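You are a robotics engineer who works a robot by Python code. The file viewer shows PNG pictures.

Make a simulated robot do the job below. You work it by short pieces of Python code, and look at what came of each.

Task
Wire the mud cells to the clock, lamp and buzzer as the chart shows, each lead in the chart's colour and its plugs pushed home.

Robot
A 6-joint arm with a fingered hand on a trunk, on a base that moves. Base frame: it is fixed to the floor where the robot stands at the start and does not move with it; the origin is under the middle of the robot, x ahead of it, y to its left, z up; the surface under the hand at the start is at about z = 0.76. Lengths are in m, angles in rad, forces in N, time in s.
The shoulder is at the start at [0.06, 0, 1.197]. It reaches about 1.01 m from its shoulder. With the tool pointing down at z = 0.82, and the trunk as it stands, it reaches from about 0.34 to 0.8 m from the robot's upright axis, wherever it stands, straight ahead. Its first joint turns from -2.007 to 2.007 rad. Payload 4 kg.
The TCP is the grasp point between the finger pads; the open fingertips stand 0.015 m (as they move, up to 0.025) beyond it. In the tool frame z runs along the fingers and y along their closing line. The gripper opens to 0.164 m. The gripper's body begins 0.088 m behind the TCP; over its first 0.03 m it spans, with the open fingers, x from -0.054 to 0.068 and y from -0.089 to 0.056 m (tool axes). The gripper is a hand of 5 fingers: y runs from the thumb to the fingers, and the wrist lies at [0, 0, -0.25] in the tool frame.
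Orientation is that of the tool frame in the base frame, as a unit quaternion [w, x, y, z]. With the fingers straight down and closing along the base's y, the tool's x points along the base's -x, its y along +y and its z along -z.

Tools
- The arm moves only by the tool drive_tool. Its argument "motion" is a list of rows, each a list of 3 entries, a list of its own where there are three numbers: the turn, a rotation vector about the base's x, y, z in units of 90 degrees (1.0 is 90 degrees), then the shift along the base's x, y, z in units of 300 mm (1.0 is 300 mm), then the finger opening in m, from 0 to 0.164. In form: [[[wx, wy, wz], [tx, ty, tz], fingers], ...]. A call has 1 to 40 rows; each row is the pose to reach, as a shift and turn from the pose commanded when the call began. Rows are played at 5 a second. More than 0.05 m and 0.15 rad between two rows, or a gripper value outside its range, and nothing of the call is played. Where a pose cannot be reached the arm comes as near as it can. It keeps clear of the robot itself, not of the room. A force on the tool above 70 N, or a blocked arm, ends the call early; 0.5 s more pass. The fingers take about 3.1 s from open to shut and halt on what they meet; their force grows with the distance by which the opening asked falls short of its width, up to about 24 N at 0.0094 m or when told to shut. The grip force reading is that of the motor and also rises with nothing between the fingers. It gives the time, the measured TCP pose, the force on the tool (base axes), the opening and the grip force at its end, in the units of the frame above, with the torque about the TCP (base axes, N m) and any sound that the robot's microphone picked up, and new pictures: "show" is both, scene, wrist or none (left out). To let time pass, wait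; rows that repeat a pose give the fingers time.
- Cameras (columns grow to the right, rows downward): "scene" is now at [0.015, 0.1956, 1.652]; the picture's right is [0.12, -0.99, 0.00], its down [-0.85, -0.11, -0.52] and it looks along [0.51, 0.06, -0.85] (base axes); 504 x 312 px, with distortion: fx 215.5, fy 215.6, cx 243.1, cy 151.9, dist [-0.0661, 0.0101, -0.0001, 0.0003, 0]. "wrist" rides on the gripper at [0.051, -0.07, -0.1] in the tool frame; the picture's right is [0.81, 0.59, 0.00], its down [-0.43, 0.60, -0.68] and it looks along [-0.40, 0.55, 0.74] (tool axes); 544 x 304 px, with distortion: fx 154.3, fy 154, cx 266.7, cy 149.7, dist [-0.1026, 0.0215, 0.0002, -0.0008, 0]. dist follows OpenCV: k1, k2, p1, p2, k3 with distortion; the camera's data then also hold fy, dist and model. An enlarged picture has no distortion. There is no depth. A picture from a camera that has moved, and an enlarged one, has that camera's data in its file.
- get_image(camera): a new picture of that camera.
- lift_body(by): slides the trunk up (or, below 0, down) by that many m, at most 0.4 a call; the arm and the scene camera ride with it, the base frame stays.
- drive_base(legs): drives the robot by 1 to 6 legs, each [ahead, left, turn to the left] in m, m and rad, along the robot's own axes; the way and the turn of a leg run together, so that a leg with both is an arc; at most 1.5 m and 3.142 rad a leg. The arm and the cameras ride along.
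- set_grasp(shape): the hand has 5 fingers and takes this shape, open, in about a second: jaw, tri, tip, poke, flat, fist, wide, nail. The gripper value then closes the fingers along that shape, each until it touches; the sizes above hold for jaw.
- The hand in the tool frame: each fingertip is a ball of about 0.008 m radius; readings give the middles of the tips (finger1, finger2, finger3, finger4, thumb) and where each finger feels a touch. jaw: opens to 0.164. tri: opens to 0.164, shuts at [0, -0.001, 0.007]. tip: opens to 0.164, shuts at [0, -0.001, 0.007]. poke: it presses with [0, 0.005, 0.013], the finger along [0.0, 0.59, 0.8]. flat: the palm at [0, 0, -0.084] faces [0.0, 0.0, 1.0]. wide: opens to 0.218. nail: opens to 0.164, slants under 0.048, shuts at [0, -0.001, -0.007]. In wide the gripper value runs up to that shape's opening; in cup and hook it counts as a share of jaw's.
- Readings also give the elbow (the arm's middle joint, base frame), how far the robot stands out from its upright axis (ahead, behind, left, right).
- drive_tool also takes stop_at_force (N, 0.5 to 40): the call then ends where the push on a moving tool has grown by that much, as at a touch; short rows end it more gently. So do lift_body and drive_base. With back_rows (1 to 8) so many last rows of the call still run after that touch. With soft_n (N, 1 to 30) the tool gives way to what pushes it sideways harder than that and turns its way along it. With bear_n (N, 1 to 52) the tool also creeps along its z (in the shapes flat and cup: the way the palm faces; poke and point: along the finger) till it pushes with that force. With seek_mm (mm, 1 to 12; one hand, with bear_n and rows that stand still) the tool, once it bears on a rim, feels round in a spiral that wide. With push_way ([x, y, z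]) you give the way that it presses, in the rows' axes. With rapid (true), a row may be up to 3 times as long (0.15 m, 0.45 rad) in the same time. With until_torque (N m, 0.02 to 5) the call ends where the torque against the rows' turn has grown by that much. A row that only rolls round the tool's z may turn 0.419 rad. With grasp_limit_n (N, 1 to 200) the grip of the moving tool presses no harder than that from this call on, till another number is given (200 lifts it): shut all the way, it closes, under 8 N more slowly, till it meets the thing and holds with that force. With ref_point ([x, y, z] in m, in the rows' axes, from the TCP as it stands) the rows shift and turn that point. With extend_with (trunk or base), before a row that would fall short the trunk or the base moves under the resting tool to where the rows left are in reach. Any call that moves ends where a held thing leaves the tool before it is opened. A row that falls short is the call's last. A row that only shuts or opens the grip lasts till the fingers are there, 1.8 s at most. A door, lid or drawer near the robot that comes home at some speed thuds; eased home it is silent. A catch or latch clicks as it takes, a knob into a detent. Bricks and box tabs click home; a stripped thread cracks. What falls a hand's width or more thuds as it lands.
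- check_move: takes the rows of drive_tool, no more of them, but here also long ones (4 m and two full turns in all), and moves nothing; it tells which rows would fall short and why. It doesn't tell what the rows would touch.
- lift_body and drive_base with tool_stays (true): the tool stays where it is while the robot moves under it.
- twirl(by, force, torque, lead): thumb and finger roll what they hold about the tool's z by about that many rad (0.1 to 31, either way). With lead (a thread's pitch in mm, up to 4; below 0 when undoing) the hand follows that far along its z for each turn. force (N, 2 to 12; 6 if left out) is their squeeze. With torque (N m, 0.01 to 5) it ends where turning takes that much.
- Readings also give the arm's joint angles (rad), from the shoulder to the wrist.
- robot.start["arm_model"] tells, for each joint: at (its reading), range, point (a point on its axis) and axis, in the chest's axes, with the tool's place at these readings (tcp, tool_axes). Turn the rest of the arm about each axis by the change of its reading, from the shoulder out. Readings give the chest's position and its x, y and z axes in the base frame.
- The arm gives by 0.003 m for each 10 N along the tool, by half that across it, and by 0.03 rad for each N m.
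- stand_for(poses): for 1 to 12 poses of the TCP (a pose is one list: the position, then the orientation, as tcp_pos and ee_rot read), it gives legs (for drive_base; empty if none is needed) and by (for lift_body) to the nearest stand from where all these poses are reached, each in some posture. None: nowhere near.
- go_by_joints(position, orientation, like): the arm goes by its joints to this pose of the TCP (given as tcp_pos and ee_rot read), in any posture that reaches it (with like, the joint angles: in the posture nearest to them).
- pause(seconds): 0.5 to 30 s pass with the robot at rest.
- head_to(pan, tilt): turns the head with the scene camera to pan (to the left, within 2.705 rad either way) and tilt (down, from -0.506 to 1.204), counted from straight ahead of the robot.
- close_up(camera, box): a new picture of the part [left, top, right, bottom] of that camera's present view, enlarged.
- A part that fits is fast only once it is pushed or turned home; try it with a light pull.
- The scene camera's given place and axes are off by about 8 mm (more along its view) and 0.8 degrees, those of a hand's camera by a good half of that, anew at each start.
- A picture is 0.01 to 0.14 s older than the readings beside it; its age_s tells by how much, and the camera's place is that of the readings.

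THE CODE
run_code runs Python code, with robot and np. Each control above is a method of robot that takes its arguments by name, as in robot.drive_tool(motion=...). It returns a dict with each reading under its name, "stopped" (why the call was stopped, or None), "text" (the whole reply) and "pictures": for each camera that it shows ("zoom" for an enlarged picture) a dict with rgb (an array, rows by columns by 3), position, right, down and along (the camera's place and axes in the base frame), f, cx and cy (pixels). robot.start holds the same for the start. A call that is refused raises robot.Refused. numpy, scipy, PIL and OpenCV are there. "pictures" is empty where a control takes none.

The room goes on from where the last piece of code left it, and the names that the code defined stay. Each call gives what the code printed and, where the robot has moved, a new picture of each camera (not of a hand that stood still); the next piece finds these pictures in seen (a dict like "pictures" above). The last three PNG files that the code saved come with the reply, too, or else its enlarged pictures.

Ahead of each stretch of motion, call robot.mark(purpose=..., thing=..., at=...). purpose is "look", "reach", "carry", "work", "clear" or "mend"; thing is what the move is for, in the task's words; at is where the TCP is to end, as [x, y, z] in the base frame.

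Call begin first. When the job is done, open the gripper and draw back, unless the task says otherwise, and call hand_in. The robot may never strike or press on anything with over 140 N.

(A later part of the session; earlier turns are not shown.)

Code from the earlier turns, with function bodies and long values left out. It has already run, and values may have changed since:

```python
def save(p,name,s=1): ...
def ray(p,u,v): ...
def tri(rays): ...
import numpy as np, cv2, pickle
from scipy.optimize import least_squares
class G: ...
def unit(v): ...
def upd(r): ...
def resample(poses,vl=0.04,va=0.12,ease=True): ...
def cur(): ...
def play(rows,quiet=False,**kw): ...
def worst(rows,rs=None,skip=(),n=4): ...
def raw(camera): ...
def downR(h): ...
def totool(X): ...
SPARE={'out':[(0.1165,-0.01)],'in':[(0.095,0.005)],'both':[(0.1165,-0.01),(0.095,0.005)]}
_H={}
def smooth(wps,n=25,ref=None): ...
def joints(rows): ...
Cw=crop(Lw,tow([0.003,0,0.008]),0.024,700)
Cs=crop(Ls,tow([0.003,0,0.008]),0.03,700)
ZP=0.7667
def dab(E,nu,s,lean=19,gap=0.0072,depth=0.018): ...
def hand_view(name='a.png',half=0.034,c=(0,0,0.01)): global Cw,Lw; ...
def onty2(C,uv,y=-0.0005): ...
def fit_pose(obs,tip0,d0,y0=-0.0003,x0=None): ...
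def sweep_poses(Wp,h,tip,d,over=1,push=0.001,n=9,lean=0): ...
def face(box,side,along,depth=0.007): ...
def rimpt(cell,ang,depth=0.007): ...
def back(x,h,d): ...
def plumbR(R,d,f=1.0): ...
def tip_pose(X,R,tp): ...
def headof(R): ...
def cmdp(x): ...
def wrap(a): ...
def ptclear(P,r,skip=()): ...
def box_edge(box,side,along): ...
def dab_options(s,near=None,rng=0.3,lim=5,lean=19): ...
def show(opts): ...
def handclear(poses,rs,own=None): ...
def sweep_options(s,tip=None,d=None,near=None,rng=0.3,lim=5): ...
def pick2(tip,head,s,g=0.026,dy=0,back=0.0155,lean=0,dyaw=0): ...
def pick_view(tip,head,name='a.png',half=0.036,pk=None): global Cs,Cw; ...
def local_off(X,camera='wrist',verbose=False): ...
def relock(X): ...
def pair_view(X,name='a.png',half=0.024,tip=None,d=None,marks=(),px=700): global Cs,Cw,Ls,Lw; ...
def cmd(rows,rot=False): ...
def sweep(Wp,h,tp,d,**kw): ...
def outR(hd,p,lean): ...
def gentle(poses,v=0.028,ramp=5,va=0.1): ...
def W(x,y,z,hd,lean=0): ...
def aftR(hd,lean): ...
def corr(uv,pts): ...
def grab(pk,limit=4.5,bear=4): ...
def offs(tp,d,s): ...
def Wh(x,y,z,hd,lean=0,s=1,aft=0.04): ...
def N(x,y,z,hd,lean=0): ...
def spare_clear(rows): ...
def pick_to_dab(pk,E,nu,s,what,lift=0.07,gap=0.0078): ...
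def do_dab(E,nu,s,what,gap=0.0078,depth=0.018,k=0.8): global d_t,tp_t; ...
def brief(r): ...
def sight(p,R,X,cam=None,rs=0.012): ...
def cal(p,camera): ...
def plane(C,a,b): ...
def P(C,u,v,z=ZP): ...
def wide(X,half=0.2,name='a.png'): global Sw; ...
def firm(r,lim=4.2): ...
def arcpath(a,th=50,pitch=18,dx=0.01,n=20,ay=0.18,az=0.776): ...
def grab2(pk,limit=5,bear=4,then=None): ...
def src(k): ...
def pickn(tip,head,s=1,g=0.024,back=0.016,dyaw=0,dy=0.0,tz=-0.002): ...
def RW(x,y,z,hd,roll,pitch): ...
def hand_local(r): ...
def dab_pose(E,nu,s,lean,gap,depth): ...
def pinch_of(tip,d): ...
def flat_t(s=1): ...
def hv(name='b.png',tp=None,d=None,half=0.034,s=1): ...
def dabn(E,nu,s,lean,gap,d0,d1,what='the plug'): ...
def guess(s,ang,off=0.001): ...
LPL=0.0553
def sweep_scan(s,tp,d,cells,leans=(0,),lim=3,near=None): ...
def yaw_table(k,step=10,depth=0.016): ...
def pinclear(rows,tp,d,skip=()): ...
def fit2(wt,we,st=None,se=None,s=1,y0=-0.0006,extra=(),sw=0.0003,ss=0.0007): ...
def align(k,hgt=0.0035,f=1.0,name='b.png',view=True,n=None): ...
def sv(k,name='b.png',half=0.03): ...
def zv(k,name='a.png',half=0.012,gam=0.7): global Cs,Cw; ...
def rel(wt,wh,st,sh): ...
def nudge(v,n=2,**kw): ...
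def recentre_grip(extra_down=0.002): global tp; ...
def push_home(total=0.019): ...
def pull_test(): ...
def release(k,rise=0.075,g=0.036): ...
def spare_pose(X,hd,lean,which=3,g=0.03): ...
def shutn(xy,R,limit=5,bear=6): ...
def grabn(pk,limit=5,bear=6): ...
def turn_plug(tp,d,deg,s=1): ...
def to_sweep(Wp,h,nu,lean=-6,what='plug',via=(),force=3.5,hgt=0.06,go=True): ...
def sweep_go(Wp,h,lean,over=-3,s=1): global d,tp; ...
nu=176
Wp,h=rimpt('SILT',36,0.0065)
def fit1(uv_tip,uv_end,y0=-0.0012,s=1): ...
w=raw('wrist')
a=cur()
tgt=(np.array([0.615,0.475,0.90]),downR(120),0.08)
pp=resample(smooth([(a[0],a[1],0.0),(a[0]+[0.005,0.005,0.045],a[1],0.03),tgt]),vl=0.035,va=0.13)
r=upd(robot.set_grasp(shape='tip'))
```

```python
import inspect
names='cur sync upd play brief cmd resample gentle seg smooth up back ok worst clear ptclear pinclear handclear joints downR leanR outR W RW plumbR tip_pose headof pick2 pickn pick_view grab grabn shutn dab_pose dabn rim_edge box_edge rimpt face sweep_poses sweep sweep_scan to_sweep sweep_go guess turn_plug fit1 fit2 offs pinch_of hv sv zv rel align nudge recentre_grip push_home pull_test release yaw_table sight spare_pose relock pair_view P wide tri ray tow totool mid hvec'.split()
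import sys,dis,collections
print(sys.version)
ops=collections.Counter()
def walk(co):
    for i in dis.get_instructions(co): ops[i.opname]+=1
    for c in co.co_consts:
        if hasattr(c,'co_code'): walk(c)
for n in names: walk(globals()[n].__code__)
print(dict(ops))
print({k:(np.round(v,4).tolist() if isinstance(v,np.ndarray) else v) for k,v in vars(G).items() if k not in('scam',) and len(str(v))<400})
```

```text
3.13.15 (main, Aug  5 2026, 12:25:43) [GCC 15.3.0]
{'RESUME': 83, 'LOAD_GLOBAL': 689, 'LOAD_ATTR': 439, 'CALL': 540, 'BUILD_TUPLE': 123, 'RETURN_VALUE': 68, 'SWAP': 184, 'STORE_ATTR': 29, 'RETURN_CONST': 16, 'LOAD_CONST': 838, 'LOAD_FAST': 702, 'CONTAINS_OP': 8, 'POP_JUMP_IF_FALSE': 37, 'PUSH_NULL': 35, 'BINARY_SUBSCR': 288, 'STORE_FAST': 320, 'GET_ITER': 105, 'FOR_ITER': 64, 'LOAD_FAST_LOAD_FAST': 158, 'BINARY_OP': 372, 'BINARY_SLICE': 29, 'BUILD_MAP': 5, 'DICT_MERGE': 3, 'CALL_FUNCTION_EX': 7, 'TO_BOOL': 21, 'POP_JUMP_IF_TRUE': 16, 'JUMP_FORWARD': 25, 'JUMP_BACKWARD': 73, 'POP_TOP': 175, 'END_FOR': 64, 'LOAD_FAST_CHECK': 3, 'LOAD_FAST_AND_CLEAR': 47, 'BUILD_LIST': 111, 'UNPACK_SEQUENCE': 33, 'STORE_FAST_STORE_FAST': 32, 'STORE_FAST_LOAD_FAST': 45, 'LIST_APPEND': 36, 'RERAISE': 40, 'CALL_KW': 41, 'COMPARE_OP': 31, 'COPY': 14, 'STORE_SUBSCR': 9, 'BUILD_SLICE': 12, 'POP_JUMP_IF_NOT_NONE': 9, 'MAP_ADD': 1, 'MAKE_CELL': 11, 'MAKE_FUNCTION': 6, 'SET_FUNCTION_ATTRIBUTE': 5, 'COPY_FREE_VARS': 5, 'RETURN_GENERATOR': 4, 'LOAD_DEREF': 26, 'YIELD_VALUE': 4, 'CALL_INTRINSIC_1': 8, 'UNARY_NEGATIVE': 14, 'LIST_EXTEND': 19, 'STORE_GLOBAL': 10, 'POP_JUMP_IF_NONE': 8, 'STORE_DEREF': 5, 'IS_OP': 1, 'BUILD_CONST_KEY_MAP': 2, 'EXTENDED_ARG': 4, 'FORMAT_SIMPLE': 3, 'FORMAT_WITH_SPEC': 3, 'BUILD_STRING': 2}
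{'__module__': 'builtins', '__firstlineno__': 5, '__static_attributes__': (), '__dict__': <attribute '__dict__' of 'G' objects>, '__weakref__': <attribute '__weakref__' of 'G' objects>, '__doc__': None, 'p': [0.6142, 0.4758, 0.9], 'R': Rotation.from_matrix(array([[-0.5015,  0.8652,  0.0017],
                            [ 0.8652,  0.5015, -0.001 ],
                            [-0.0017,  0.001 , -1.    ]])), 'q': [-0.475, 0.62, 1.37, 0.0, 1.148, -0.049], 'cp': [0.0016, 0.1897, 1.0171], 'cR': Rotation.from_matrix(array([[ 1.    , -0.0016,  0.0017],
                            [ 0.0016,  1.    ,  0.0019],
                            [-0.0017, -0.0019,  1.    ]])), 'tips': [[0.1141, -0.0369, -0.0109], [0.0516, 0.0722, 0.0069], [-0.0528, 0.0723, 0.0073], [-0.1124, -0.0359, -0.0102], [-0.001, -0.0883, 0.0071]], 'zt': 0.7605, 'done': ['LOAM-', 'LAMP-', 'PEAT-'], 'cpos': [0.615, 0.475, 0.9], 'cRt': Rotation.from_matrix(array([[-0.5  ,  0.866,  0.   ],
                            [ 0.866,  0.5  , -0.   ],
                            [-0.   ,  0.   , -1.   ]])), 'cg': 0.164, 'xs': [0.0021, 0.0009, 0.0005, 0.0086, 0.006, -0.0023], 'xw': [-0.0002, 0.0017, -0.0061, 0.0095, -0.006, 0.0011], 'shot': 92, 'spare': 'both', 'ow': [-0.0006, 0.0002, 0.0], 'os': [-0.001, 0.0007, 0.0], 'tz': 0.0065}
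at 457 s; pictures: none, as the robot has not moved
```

```python
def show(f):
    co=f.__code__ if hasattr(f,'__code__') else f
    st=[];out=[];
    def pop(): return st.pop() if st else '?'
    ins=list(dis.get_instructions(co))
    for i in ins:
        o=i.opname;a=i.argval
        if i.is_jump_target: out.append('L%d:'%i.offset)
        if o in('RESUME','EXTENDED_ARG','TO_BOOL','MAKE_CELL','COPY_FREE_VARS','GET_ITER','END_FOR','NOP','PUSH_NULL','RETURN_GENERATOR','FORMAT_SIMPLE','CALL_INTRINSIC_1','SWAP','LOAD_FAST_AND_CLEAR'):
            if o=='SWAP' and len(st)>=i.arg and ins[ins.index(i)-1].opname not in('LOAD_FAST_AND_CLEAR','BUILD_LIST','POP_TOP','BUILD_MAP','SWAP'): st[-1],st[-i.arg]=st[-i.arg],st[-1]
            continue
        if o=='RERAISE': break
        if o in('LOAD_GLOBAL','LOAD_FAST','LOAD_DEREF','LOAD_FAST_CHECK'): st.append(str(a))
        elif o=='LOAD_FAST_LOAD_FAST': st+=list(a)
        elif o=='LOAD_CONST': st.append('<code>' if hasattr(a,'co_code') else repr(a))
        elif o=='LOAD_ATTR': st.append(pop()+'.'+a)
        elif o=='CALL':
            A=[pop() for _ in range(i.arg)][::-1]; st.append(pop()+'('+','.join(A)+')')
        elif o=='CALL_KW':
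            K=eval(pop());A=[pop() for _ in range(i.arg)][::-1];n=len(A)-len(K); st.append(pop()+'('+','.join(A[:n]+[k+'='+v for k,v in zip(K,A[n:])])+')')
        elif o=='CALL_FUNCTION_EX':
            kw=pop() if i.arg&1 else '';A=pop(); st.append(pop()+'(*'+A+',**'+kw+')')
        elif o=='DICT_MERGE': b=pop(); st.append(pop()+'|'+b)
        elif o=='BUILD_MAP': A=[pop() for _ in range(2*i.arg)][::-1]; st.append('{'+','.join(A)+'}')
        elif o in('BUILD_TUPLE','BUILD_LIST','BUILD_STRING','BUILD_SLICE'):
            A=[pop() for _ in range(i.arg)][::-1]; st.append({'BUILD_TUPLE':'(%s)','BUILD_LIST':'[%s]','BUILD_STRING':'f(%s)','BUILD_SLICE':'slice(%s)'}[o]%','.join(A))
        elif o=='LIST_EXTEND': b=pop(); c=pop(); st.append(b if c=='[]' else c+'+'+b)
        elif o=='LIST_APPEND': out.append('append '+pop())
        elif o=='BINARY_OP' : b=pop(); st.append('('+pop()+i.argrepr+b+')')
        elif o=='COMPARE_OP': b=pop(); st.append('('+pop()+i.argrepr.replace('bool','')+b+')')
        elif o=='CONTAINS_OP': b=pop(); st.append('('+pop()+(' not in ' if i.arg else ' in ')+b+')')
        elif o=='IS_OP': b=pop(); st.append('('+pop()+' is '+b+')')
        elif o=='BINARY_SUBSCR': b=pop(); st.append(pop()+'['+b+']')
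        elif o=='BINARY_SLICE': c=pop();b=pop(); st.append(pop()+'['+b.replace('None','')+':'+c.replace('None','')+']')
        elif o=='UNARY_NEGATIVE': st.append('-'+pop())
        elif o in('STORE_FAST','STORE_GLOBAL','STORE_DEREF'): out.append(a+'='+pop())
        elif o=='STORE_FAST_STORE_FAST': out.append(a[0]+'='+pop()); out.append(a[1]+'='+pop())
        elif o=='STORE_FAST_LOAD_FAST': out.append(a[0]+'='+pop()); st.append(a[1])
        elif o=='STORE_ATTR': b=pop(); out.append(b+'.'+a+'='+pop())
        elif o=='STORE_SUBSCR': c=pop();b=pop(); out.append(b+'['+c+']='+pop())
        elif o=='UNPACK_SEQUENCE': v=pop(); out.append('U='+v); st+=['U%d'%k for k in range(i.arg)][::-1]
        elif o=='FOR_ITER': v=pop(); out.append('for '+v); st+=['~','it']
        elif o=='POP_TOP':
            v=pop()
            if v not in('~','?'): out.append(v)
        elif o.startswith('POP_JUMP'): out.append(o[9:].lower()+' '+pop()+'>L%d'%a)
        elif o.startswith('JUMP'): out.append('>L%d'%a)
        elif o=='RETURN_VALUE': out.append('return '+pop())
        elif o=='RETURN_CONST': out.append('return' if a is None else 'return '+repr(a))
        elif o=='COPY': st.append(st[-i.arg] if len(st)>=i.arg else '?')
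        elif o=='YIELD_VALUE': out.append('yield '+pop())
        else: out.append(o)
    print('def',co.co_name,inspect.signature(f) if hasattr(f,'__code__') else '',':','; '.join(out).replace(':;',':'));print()
for n in 'cur sync upd play brief cmd resample gentle seg smooth up back ok worst clear pinclear pick2 pickn grab grabn shutn dab_pose dabn rim_edge box_edge rimpt face sweep_poses sweep to_sweep sweep_go guess'.split(): show(globals()[n])
```

```text
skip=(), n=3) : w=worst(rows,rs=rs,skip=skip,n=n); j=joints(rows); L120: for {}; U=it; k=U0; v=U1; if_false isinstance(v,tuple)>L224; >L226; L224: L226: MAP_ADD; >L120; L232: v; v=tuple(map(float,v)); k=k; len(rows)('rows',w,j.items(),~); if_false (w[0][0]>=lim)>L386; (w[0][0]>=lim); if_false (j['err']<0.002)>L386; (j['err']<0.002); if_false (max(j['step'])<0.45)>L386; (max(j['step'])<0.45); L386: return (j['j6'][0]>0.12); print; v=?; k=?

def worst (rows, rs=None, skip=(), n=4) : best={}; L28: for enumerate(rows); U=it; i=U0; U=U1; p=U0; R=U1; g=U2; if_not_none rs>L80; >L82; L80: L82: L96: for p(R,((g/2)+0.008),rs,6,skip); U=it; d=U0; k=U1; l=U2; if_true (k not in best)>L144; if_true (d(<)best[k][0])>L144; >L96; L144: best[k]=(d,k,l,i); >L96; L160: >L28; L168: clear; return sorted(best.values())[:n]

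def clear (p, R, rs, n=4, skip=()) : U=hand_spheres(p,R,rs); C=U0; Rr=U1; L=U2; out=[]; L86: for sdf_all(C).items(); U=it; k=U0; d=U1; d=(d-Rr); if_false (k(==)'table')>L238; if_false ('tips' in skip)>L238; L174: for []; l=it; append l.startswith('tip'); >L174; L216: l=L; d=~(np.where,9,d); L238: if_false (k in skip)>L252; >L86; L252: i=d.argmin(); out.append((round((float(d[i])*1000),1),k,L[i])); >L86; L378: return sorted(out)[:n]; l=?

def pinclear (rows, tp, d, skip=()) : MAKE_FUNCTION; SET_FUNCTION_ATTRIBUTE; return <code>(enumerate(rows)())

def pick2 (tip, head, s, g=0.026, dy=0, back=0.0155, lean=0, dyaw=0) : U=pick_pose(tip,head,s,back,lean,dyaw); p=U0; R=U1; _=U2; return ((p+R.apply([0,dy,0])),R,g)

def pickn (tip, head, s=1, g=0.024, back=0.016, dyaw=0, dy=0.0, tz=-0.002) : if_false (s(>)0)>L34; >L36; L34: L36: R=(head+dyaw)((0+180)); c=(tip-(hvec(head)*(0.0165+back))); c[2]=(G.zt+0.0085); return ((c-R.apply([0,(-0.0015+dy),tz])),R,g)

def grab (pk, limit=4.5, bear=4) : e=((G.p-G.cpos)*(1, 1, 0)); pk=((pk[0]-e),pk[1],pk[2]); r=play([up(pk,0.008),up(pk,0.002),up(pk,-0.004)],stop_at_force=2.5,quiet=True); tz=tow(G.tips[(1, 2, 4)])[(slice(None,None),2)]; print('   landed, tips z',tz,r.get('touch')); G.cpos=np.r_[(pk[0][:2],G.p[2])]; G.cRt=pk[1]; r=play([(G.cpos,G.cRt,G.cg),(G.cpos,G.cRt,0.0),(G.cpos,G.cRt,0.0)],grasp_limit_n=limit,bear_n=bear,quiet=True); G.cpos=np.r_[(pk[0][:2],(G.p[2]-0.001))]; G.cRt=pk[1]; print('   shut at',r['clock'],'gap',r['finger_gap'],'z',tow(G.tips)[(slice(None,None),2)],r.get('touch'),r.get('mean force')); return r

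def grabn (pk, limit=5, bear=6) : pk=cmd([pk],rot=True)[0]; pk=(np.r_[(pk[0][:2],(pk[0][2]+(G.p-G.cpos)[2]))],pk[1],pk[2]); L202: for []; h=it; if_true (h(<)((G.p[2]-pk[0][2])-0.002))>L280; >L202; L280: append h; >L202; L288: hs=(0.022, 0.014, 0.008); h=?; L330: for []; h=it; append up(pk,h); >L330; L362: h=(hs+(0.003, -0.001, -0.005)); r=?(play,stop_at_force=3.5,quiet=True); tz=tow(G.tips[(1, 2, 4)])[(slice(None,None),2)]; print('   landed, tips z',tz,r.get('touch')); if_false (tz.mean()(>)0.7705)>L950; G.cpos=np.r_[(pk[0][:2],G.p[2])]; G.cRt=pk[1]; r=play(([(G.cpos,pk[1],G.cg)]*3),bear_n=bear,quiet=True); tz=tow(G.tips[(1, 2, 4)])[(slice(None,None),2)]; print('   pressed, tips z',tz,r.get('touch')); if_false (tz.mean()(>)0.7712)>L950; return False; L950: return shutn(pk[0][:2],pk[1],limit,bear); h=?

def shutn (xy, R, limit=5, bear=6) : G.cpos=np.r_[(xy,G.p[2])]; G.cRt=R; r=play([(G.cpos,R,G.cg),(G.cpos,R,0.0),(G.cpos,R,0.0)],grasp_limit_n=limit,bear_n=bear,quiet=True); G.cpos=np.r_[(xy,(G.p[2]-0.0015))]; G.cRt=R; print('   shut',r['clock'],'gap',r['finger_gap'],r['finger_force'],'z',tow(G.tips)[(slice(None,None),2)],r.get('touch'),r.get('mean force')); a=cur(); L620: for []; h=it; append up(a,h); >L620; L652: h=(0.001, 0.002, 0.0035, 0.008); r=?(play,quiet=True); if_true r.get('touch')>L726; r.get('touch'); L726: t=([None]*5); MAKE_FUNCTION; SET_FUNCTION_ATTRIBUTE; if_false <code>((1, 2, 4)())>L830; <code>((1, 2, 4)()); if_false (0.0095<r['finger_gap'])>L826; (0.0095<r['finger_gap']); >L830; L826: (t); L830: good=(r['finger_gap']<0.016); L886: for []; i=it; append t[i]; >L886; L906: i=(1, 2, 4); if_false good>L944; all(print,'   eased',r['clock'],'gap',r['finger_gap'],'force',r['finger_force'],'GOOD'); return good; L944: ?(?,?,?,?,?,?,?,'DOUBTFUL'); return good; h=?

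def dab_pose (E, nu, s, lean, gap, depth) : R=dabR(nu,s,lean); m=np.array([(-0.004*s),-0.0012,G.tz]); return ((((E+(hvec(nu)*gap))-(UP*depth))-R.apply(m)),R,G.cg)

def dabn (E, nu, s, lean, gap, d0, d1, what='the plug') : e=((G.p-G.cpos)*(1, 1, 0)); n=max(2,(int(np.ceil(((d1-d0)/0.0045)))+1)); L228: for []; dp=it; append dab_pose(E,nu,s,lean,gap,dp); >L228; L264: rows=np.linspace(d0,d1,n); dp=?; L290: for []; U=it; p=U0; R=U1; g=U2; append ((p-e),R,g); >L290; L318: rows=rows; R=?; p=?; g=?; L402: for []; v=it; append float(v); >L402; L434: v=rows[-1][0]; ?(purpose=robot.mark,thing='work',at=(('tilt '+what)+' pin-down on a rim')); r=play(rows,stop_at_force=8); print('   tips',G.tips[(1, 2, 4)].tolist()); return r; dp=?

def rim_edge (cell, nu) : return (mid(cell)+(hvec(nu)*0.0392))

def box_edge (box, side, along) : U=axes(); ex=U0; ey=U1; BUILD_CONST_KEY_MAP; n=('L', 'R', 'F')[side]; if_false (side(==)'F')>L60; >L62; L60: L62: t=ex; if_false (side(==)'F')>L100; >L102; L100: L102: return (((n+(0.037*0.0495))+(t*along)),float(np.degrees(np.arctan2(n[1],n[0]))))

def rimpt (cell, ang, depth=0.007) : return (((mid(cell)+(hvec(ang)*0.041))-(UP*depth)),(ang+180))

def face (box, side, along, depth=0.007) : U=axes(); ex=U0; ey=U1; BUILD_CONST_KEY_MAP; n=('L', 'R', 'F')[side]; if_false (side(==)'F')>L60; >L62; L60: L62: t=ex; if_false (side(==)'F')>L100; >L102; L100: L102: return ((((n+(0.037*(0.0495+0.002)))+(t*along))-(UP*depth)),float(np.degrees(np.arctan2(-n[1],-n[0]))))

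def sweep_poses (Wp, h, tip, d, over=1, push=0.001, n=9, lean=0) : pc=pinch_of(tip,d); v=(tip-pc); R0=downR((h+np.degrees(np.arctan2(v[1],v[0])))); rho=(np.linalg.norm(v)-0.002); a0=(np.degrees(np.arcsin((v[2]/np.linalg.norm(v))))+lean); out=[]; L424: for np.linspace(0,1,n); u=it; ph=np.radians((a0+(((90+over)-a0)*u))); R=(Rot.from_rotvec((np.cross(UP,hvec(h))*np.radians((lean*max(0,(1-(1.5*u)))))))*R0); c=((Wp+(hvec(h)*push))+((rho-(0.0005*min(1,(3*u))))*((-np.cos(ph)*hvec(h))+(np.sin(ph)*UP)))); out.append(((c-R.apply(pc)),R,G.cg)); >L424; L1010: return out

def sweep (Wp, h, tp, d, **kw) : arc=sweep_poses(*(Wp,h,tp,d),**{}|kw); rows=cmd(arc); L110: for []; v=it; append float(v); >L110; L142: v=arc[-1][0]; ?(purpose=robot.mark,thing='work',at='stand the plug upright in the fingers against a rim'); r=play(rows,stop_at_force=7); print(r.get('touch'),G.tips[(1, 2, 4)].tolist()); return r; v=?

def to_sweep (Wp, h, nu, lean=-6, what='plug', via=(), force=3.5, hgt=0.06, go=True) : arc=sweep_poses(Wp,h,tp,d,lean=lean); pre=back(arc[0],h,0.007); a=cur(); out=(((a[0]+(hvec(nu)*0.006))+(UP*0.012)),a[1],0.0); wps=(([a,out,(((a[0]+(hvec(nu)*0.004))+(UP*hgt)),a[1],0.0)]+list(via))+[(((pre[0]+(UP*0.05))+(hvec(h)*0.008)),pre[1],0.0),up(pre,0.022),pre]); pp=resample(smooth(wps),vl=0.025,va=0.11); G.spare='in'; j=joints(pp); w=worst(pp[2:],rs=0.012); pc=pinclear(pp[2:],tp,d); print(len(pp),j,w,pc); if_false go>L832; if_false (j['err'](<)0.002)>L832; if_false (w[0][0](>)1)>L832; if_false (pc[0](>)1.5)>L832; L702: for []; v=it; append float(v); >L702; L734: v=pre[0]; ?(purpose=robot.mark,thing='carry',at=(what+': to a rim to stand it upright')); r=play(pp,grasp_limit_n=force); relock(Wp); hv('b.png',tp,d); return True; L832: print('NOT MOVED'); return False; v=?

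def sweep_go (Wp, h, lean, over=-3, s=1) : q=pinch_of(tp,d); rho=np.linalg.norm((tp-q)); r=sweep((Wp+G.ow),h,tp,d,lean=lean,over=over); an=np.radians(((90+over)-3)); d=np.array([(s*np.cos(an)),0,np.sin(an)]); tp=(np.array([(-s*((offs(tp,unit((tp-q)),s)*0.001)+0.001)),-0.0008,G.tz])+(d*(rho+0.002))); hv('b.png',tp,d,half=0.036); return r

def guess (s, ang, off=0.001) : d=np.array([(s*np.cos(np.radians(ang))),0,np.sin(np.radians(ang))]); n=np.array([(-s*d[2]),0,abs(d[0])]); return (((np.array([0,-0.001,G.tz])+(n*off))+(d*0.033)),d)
at 457 s; pictures: none, as the robot has not moved
```

```python
for n in 'sweep_scan turn_plug fit2 offs pinch_of hv sv zv rel align nudge recentre_grip push_home pull_test release yaw_table sight spare_pose relock pair_view P wide tri ray tow totool leanR RW plumbR tip_pose pick_view'.split(): show(globals()[n])
print(SPARE)
```

```text
')')); >L252; L706: key; print(c,' '.join(o)); >L28; L770: o.append; return; a=?

def turn_plug (tp, d, deg, s=1) : q=pinch_of(tp,d); Rr=Rot.from_rotvec([0,(-s*np.radians(deg)),0]); return ((q+Rr.apply((tp-q))),Rr.apply(d))

def fit2 (wt, we, st=None, se=None, s=1, y0=-0.0006, extra=(), sw=0.0003, ss=0.0007) : if_none wt>L34; >L36; L34: L36: obs=[]; if_none we>L106; obs.append((Cw,LPL,we,(sw*1.5))); L106: if_none st>L184; obs.append((Cs,0,((st[0]-700),st[1]),ss)); L184: if_none se>L276; obs.append((Cs,LPL,((se[0]-700),se[1]),(ss*1.3))); L276: L280: for extra; U=it; C=U0; k=U1; uv=U2; if_false (C(==)'w')>L350; >L394; L350: L394: (Cw,k,uv,(sw*1.5))((Cs,k,((uv[0]-700),uv[1]),(ss*1.3))); >L280; L408: obs.append; d0=d.copy(); MAKE_FUNCTION; SET_FUNCTION_ATTRIBUTE; f=<code>; so=least_squares(f,np.r_[(tp,0,0,0)],x_scale=(([0.001]*3)+([0.03]*3))); a=so.x[:3]; dd=unit((d0+so.x[3:])); q=pinch_of(a,dd); print('tip',a.round(4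),'down',np.degrees(np.arctan2(dd[2],(s*dd[0]))).round(1),'side',np.degrees(np.arcsin(dd[1])).round(1),'pinch',q.round(4),'to tip',np.linalg.norm((a-q)).round(4),'offs',offs(a,dd,s),'res',np.abs(so.fun).max().round(1)); return (a,dd)

def offs (tp, d, s) : c=G.tips[(1, 2, 4)].mean(0); v=(tp-c)[[0,2]]; u=unit(d[[0,2]]); return round(float(((((v[1]*u[0])-(v[0]*u[1]))*s)*1000)),1)

def pinch_of (tip, d) : return (tip+(d*((np.array([0,0,(G.tz-0.0008)])-tip)@d)))

def hv (name='b.png', tp=None, d=None, half=0.034, s=1) : if_not_none tp>L30; >L32; L30: L32: tp=tp; if_not_none d>L86; >L88; L86: L88: d=d; pair_view(tow((tp-(d*0.027))),name,half=half,tip=tow(tp),d=G.R.apply(d)); return

def sv (k, name='b.png', half=0.03) : pair_view(((SOCK[k]+G.ow)+(UP*0.02)),name,half=half,tip=tow(tp),d=G.R.apply(d),marks=[(SOCK[k]+G.ow)]); print('tip - socket',(((tow(tp)-SOCK[k])-G.ow)*1000).round(1),'dir',G.R.apply(d).round(3)); return

def zv (k, name='a.png', half=0.012, gam=0.7) : X=((SOCK[k]+G.ow)+(UP*0.004)); pair_view(X,name,half=half); save(np.hstack([bright(Cw,gam)['rgb'],bright(Cs,gam)['rgb']]),name); return

def rel (wt, wh, st, sh) : H=(SOCK[k]+G.ow); rs=[]; L144: for ((Cw,wt,wh),(Cs,((st[0]-700),st[1]),((sh[0]-700),sh[1]))); U=it; C=U0; t=U1; hh=U2; append H[2]; sh_=(H-onz(*[C]+hh,**)); U=ray(*[C]+t,**); o=U0; dr=U1; rs.append(((o+sh_),dr)); >L144; L270: U=tri(rs); X=U0; e=U1; print('tip - hole mm',((X-H)*1000).round(2),'miss',np.round((e[0]*1000),2),'model',((tow(tp)-H)*1000).round(1)); return (X-H)

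def align (k, hgt=0.0035, f=1.0, name='b.png', view=True, n=None) : R=plumbR(G.R,d,f); tg=tip_pose(((SOCK[k]+G.ow)+(UP*hgt)),R,tp); a=(G.p,G.R,G.cg); if_true n>L636; n; L636: n=max(2,int(np.ceil(max(((R*G.R.inv()).magnitude()/0.06),(np.linalg.norm((((tow(tp)-SOCK[k])-G.ow)-(UP*hgt)))/0.004))))); rows=cmd(seg(a,tg,(n+1),ref=tp)[1:],rot=True); r=play(rows,stop_at_force=3); if_false view>L788; relock(SOCK[k]); sv(k,name); L788: return r

def nudge (v, n=2, **kw) : a=cur(); v=np.array(v,float); p0=G.p.copy(); L176: for []; i=it; append ((a[0]+(v*min(1,((i+1)/max(1,(n-1)))))),a[1],a[2]); >L176; L282: i=range(n); r=?(*(play),**{'quiet',True}|kw); if_true r.get('stopped')>L468; r.get('stopped'); L468: if_true r.get('heard')>L518; r.get('heard'); L518: print(r['clock'],'moved',((G.p-p0)*1000).round(1),'F',r['force'],'gap',r['finger_gap'],'',''); return r; i=?

def recentre_grip (extra_down=0.002) : q=pinch_of(tp,d); sh=G.R.apply([q[0],(q[1]+0.0006),0]); sh[2]=0; a=cur(); b=((a[0]+sh)-(UP*extra_down)); r=play([(a[0],a[1],0.017),((a[0]+(sh*0.6)),a[1],0.017),(b,a[1],0.017),(b,a[1],0.0),(b,a[1],0.0)],grasp_limit_n=10); tp=(tp-G.R.inv().apply((b-a[0]))); return r

def push_home (total=0.019) : a=cur(); zs=np.r_[(0.0005,np.arange(0.003,(total+0.001),0.0027))]; L136: for []; z=it; append ((a[0]-(UP*z)),a[1],0.0); >L136; L186: z=zs; r=?(play,grasp_limit_n=24,stop_at_force=19); return r; z=?

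def pull_test () : z0=G.p[2]; b=np.r_[(G.cpos[:2],G.p[2])]; r=play([(b,G.cRt,0.0),((b+(UP*0.003)),G.cRt,0.0),((b+(UP*0.0055)),G.cRt,0.0),((b+(UP*0.0055)),G.cRt,0.0),((b+(UP*0.0055)),G.cRt,0.0)]); print('   rose',round(((G.p[2]-z0)*1000),1),'mm; pull',r.get('mean force')); return r

def release (k, rise=0.075, g=0.036) : a=cur(); b=np.r_[(a[0][:2],G.p[2])]; L216: for []; v=it; append float(v); >L216; L248: v=(b+(UP*rise)); ?(purpose=robot.mark,thing='clear',at=('plug in '+k.replace('-','−'))); rows=([(b,a[1],0.0),(b,a[1],g)]+resample(seg((b,a[1],g),((b+(UP*rise)),a[1],g)),vl=0.025)); r=play(rows,grasp_limit_n=200); G.done.append(k); return r; v=?

def yaw_table (k, step=10, depth=0.016) : out=[]; L32: for range(-180,180,step); hd=it; p=(SOCK[k]+(UP*(depth+G.tz))); G.spare='in'; out.append((hd,handclear([(p,downR(hd),0)],0.012,None))); >L32; L222: MAKE_FUNCTION; k(' '.join,<code>(out())); return out

def sight (p, R, X, cam=None, rs=0.012) : if_not_none cam>L40; >L42; L40: L42: cam=cam; U=hand_spheres(p,R,rs); C=U0; Rr=U1; L=U2; u=unit((cam-X)); t=np.clip(((C-X)@u),0,1); d=(np.linalg.norm(((C-X)-(t[(slice(None,None),None)]*u)),axis=1)-Rr); i=d.argmin(); return (round((float(d[i])*1000)),L[i])

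def spare_pose (X, hd, lean, which=3, g=0.03) : if_false (which(==)3)>L32; >L38; L32: L38: sp=((1, 1, 1)*(-1, 1, 1)); R0=downR(hd); u=unit((R0.apply(sp)*(1, 1, 0))); R=(Rot.from_rotvec((np.cross(UP,u)*np.radians(lean)))*R0); return ((np.asarray(X)-R.apply(sp)),R,g)

def relock (X) : a=local_off(X,'wrist'); b=local_off(X,'scene'); if_none a>L78; G.ow=a; L78: if_none b>L106; G.os=b; L106: if_not_none a>L128; >L166; L128: L166: if_not_none b>L178; >L216; L178: L216: None((a*1000).round(1),'os',None,(b*1000).round(1)); return G.ow

def pair_view (X, name='a.png', half=0.024, tip=None, d=None, marks=(), px=700) : Lw=bright(look('wrist',X,(half*1.15)),0.8); Ls=bright(look('scene',X,half),0.8); Ls['position']=((Ls['position']+G.ow)-G.os); Cw=crop(Lw,X,half,px); Cs=crop(Ls,X,(half*1.25),px); o=[]; L298: for (Cw,Cs); C=it; if_not_none tip>L348; >L370; L348: L370: im=outline(C,tip,d); L376: for marks; M=it; mark(im,C,M); >L376; L410: o.append(im); >L298; L452: C['rgb'].copy(); save(np.hstack(o),name); return

def P (C, u, v, z=0.7667) : return onz(C,u,v,z)

def wide (X, half=0.2, name='a.png') : X=np.array(X,float); Sw=crop(bright(look('scene',X,half),0.8),X,half,1000); save(Sw['rgb'],name); return

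def tri (rays) : A=np.zeros((3, 3)); b=np.zeros(3); L90: for rays; U=it; o=U0; d=U1; M=(np.eye(3)-np.outer(d,d)); A=(A+=M); b=(b+=(M@o)); >L90; L210: X=np.linalg.solve(A,b); L292: for []; U=it; o=U0; d=U1; append np.linalg.norm(np.cross((X-o),d)); >L292; L412: d=rays; o=X; return (?,?); d=?; o=?

def ray (p, u, v) : d=((np.array(p['along'])+((np.array(p['right'])*(u-p['cx']))/p['f']))+((np.array(p['down'])*(v-p['cy']))/p['f'])); return (np.array(p['position']),(d/np.linalg.norm(d)))

def tow (x) : return (G.p+G.R.apply(x))

def totool (X) : return G.R.inv().apply((np.asarray(X)-G.p))

def leanR (h, s, lean) : if_false (s(>)0)>L190; return (Rot.from_rotvec((np.cross(UP,hvec(h))*np.radians(lean)))*downR(h)); L190: return (?*?((h+180)))

def RW (x, y, z, hd, roll, pitch) : R=downR(hd); R=(R*Rot.from_rotvec([0,-np.radians(pitch),0])); R=(R*Rot.from_rotvec([np.radians(roll),0,0])); return (np.array([x,y,z]),R,0.0)

def plumbR (R, d, f=1.0) : w=R.apply(d); ax=np.cross(w,-UP); an=np.arcsin(min(1,np.linalg.norm(ax))); return (Rot.from_rotvec(((unit((ax+1e-12))*an)*f))*R)

def tip_pose (X, R, tp) : return ((np.asarray(X)-R.apply(tp)),R,G.cg)

def pick_view (tip, head, name='a.png', half=0.036, pk=None) : c=(tip-(hvec(head)*0.028)); o=[]; Cw=crop(bright(look('wrist',c,(half*1.1)),0.75),c,half,700); Cs=crop(bright(look('scene',c,half),0.75),c,(half*1.15),700); L208: for (Cw,Cs); C=it; im=outline(C,tip,hvec(head)); if_none pk>L392; L304: for G.tips[(1, 2, 4)]; t=it; mark(im,C,(pk[0]+pk[1].apply(t)),0.008); >L304; L388: L392: o.append(im); >L208; L430: save(np.hstack(o),name); return

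{'out': [(0.1165, -0.01)], 'in': [(0.102, 0.001), (0.095, 0.005)], 'both': [(0.1165, -0.01), (0.095, 0.005)], 'now': [(0.1015, 0.002)]}
at 457 s; pictures: none, as the robot has not moved
```

```python
for n in 'cur sync upd play brief cmd resample gentle seg smooth up back sweep_scan pick_pose dabR'.split(): show(globals()[n])
wide((0.58,0.30,0.79),0.36,'a.png')
tipw,e=tri([ray(Cw,606,281),ray(Cs,148,374)]);print(tipw,e)
for w_,s_ in (((497,315),(237,360)),((277,372),(410,337)),((203,388),(472,333))): print(tri([ray(Cw,*w_),ray(Cs,*s_)]))
pair_view(np.array([0.63,0.475,0.775]),'b.png',half=0.04)
```

```text
def cur () : return (G.cpos.copy(),G.cRt,G.cg)

def sync () : G.cpos=G.p.copy(); G.cRt=G.R; return

def upd (r) : if_false ('tcp_pos' in r)>L496; G.r=r; G.p=np.array(r['tcp_pos']); G.R=Rq(r['ee_rot']); G.q=np.array(r['joint angles'])[JI]; G.cp=np.array(r['chest position']); G.cR=Rot.from_matrix(np.array(r['chest axes']).T); G.tips=np.array(r['fingertips']); L496: return r

def play (rows, quiet=False, **kw) : rows=fixgrip(rows); L68: for range(0,len(rows),40); i=it; part=rows[i:(i+40)]; r=upd(robot.drive_tool(*(),**{'motion',torows(part)}|kw)); G.cg=part[-1][2]; if_true r['stopped']>L250; if_true ('bear_n' in kw)>L250; if_false ('soft_n' in kw)>L382; L250: G.cpos=G.p.copy(); G.cRt=G.R; >L480; L382: G.cpos=part[-1][0].copy(); G.cRt=part[-1][1]; L480: if_true r['stopped']>L504; >L68; L504: >L512; L508: L512: if_true quiet>L854; brief(r); print('    off target mm',np.round(((G.p-part[-1][0])*1000),1),'deg',np.round(np.degrees((G.R*part[-1][1].inv()).as_rotvec()),2)); L854: return r

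def brief (r) : if_false r.get('stopped')>L86; >L88; L86: L88: if_false r.get('heard')>L238; >L240; L238: L240: ('STOP '+r['stopped'][:70])('','tcp',r['tcp_pos'],'F',r['force'],'gap',r['finger_gap'],r['finger_force'],'touch',r.get('touch'),('HEARD '+str(r['heard'])),'','j',G.q.round(2).tolist()); return

def cmd (rows, rot=False) : e=(G.p-G.cpos); eR=(G.R*G.cRt.inv()).inv(); L208: for []; U=it; p=U0; R=U1; g=U2; if_false rot>L248; >L250; L248: L250: append ((eR*R),R,g); >L208; L260: (p-e); g=~; R=rows; p=?; return ?; g=?; R=?; p=?

def resample (poses, vl=0.04, va=0.12, ease=True) : L48: for []; x=it; append x[0]; >L48; L66: x=poses; P=?(np.array); L130: for []; x=it; append x[1]; >L130; L148: x=poses; Rs=?(Rot.concatenate); L212: for []; x=it; append x[2]; >L212; L230: x=poses; g=?(np.array); dl=(np.linalg.norm(np.diff(P,axis=0),axis=1)/vl); da=((Rs[1:]*Rs[:-1].inv()).magnitude()/va); dg=(np.abs(np.diff(g))/0.0105); s=np.r_[(0,np.cumsum(np.maximum(np.maximum(np.maximum(dl,da),dg),1e-06)))]; T=s[-1]; if_false ease>L822; if_false (T(>)1.5)>L822; >L824; L822: L824: n=1(int,np.ceil(T((1.6+0)))); w=np.ones(n); if_false ease>L964; if_false (n(>=)4)>L964; w[0]=0.4; w[-1]=0.4; w[1]=0.8; w[-2]=0.8; L964: u=np.clip(((np.cumsum(w)/w.sum())*T),0,T); sl=Slerp(s,Rs); L1130: for []; x=it; L1200: for []; i=it; append np.interp(x,s,P[(slice(None,None),i)]); >L1200; L1270: i=range(3); append (~(np.array),sl(x),float(np.interp(x,s,g))); >L1130; L1370: u; i=max; x=?; return ?; x=?

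def gentle (poses, v=0.028, ramp=5, va=0.1) : L46: for []; x=it; append x[0]; >L46; L64: x=poses; P=?(np.array); L126: for []; x=it; append x[1]; >L126; L144: x=poses; Rs=?(Rot.concatenate); s=np.r_[(0,np.cumsum(np.maximum(np.maximum((np.linalg.norm(np.diff(P,axis=0),axis=1)/v),((Rs[1:]*Rs[:-1].inv()).magnitude()/va)),1e-06)))]; T=s[-1]; n=int(np.ceil((T+ramp))); i=(np.arange(n)+0.5); w=np.minimum(1,(np.minimum(i,(n-i))/ramp)); u=np.clip(((np.cumsum(w)/w.sum())*T),0,T); sl=Slerp(s,Rs); L876: for []; x=it; L944: for []; k=it; append np.interp(x,s,P[(slice(None,None),k)]); >L944; L1012: k=range(3); append (~(np.array),sl(x),poses[-1][2]); >L876; L1064: u; k=?; x=?; return ?; x=?

def seg (a, b, n=30, ref=None) : sl=Slerp([0,1],Rot.concatenate([a[1],b[1]])); if_not_none ref>L134; >L136; L134: L136: ref=ref; pa=(a[0]+a[1].apply(ref)); pb=(b[0]+b[1].apply(ref)); L298: for []; t=it; append (((pa+((pb-pa)*t))-sl(t).apply(ref)),sl(t),(a[2]+((b[2]-a[2])*t))); >L298; L428: t=np.linspace(0,1,n); return np.zeros(3); t=?

def smooth (wps, n=25, ref=None) : d=[wps[0]]; L50: for zip(wps[:-1],wps[1:]); U=it; a=U0; b=U1; d=(d+=seg(a,b,n,ref)[1:]); >L50; L100: L148: for []; x=it; append x[0]; >L148; L166: x=d; P=?(np.array); L228: for []; x=it; append x[1].as_quat(); >L228; L274: x=d; V=?(np.array); L336: for []; x=it; append x[2]; >L336; L354: x=d; g=?(np.array); L414: for range(1,len(V)); i=it; if_true ((V[i]@V[(i-1)])(<)0)>L456; >L414; L456: i[V]=(V[i]*=-1); >L414; L484: k=int((n*0.35)); out=[]; L560: for range(len(d)); i=it; m=min(k,i,((len(d)-1)-i)); out.append((P[(i-m):((i+m)+1)].mean(0),Rot.from_quat(V[(i-m):((i+m)+1)].mean(0)),float(g[i]))); >L560; L822: return out; x=?

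def up (x, h, g=None) : if_not_none g>L56; return ((x[0]+(UP*h)),x[1],x[2]); L56: return (?,?,g)

def back (x, h, d) : return ((x[0]-(hvec(h)*d)),x[1],x[2])

def sweep_scan (s, tp, d, cells, leans=(0,), lim=3, near=None) : G.spare='in'; L28: for cells; c=it; o=[]; if_false (c in CELLS)>L146; L96: for []; a=it; append ((a)+rimpt(c,a,0.006)); >L96; L136: a=range(-180,180,8); >L246; L146: L164: for []; U=it; sd=U0; als=U1; L180: for als; al=it; append (((sd,al))+face(c,sd,al,0.006)); >L180; L226: >L164; L234: al=(('F', (-0.038, -0.025, 0, 0.025, 0.038)), ('L', (-0.025, -0.012, 0, 0.015)), ('R', (-0.025, -0.012, 0, 0.015))); als=~; sd=?; L246: cand=?; L252: for cand; U=it; key=U0; Wp=U1; h=U2; L318: for []; k=it; append (Wp-(hvec(h)*k)); >L318; L362: k=(0, 0.006); b=~(ptclear(np.array),0.002,skip=(c)); if_false (b[0](<)4)>L412; >L252; L412: best=None; L420: for leans; ln=it; arc=sweep_poses(Wp,h,tp,d,n=4,lean=ln); w=handclear(([back(arc[0],h,0.005)]+arc),0.012,c); if_none best>L560; if_true (w[0](>)(best[0][0]+2))>L560; >L420; L560: best=(w,ln); >L420; L572: if_true (best[0][0](>=)lim)>L604; >L252; L604: FORMAT_WITH_SPEC; FORMAT_WITH_SPEC; '>'(f(wrap(h),'.0f','/',best[1],'(',best[0][0],'.0f',')')); >L252; L706: key; print(c,' '.join(o)); >L28; L770: o.append; return; a=?

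def pick_pose (tip, head, s, back=0.0155, lean=0, dyaw=0) : R=leanR((head+dyaw),s,lean); c=(tip-(hvec(head)*(0.016+back))); c[2]=(G.zt+0.0085); return ((c-R.apply((0, -0.0012, 0.0063))),R,0.028)

def dabR (nu, s, lean) : if_false (s(>)0)>L196; return (Rot.from_rotvec((np.cross(UP,hvec(nu))*np.radians(lean)))*downR((nu+18))); L196: return (?*downR(((nu-18)+180)))

[0.6262 0.5032 0.7612] [np.float64(0.0003773453396831385), np.float64(0.00037734533968298943)]
(array([0.6276, 0.4888, 0.7651]), [np.float64(0.00039630986431049206), np.float64(0.0003963098643104387)])
(array([0.6282, 0.4605, 0.7742]), [np.float64(0.00020535384156058586), np.float64(0.00020535384156062305)])
(array([0.6288, 0.4508, 0.7757]), [np.float64(0.00044057128262506843), np.float64(0.00044057128262493713)])
at 457 s; pictures: a.png, b.png
```

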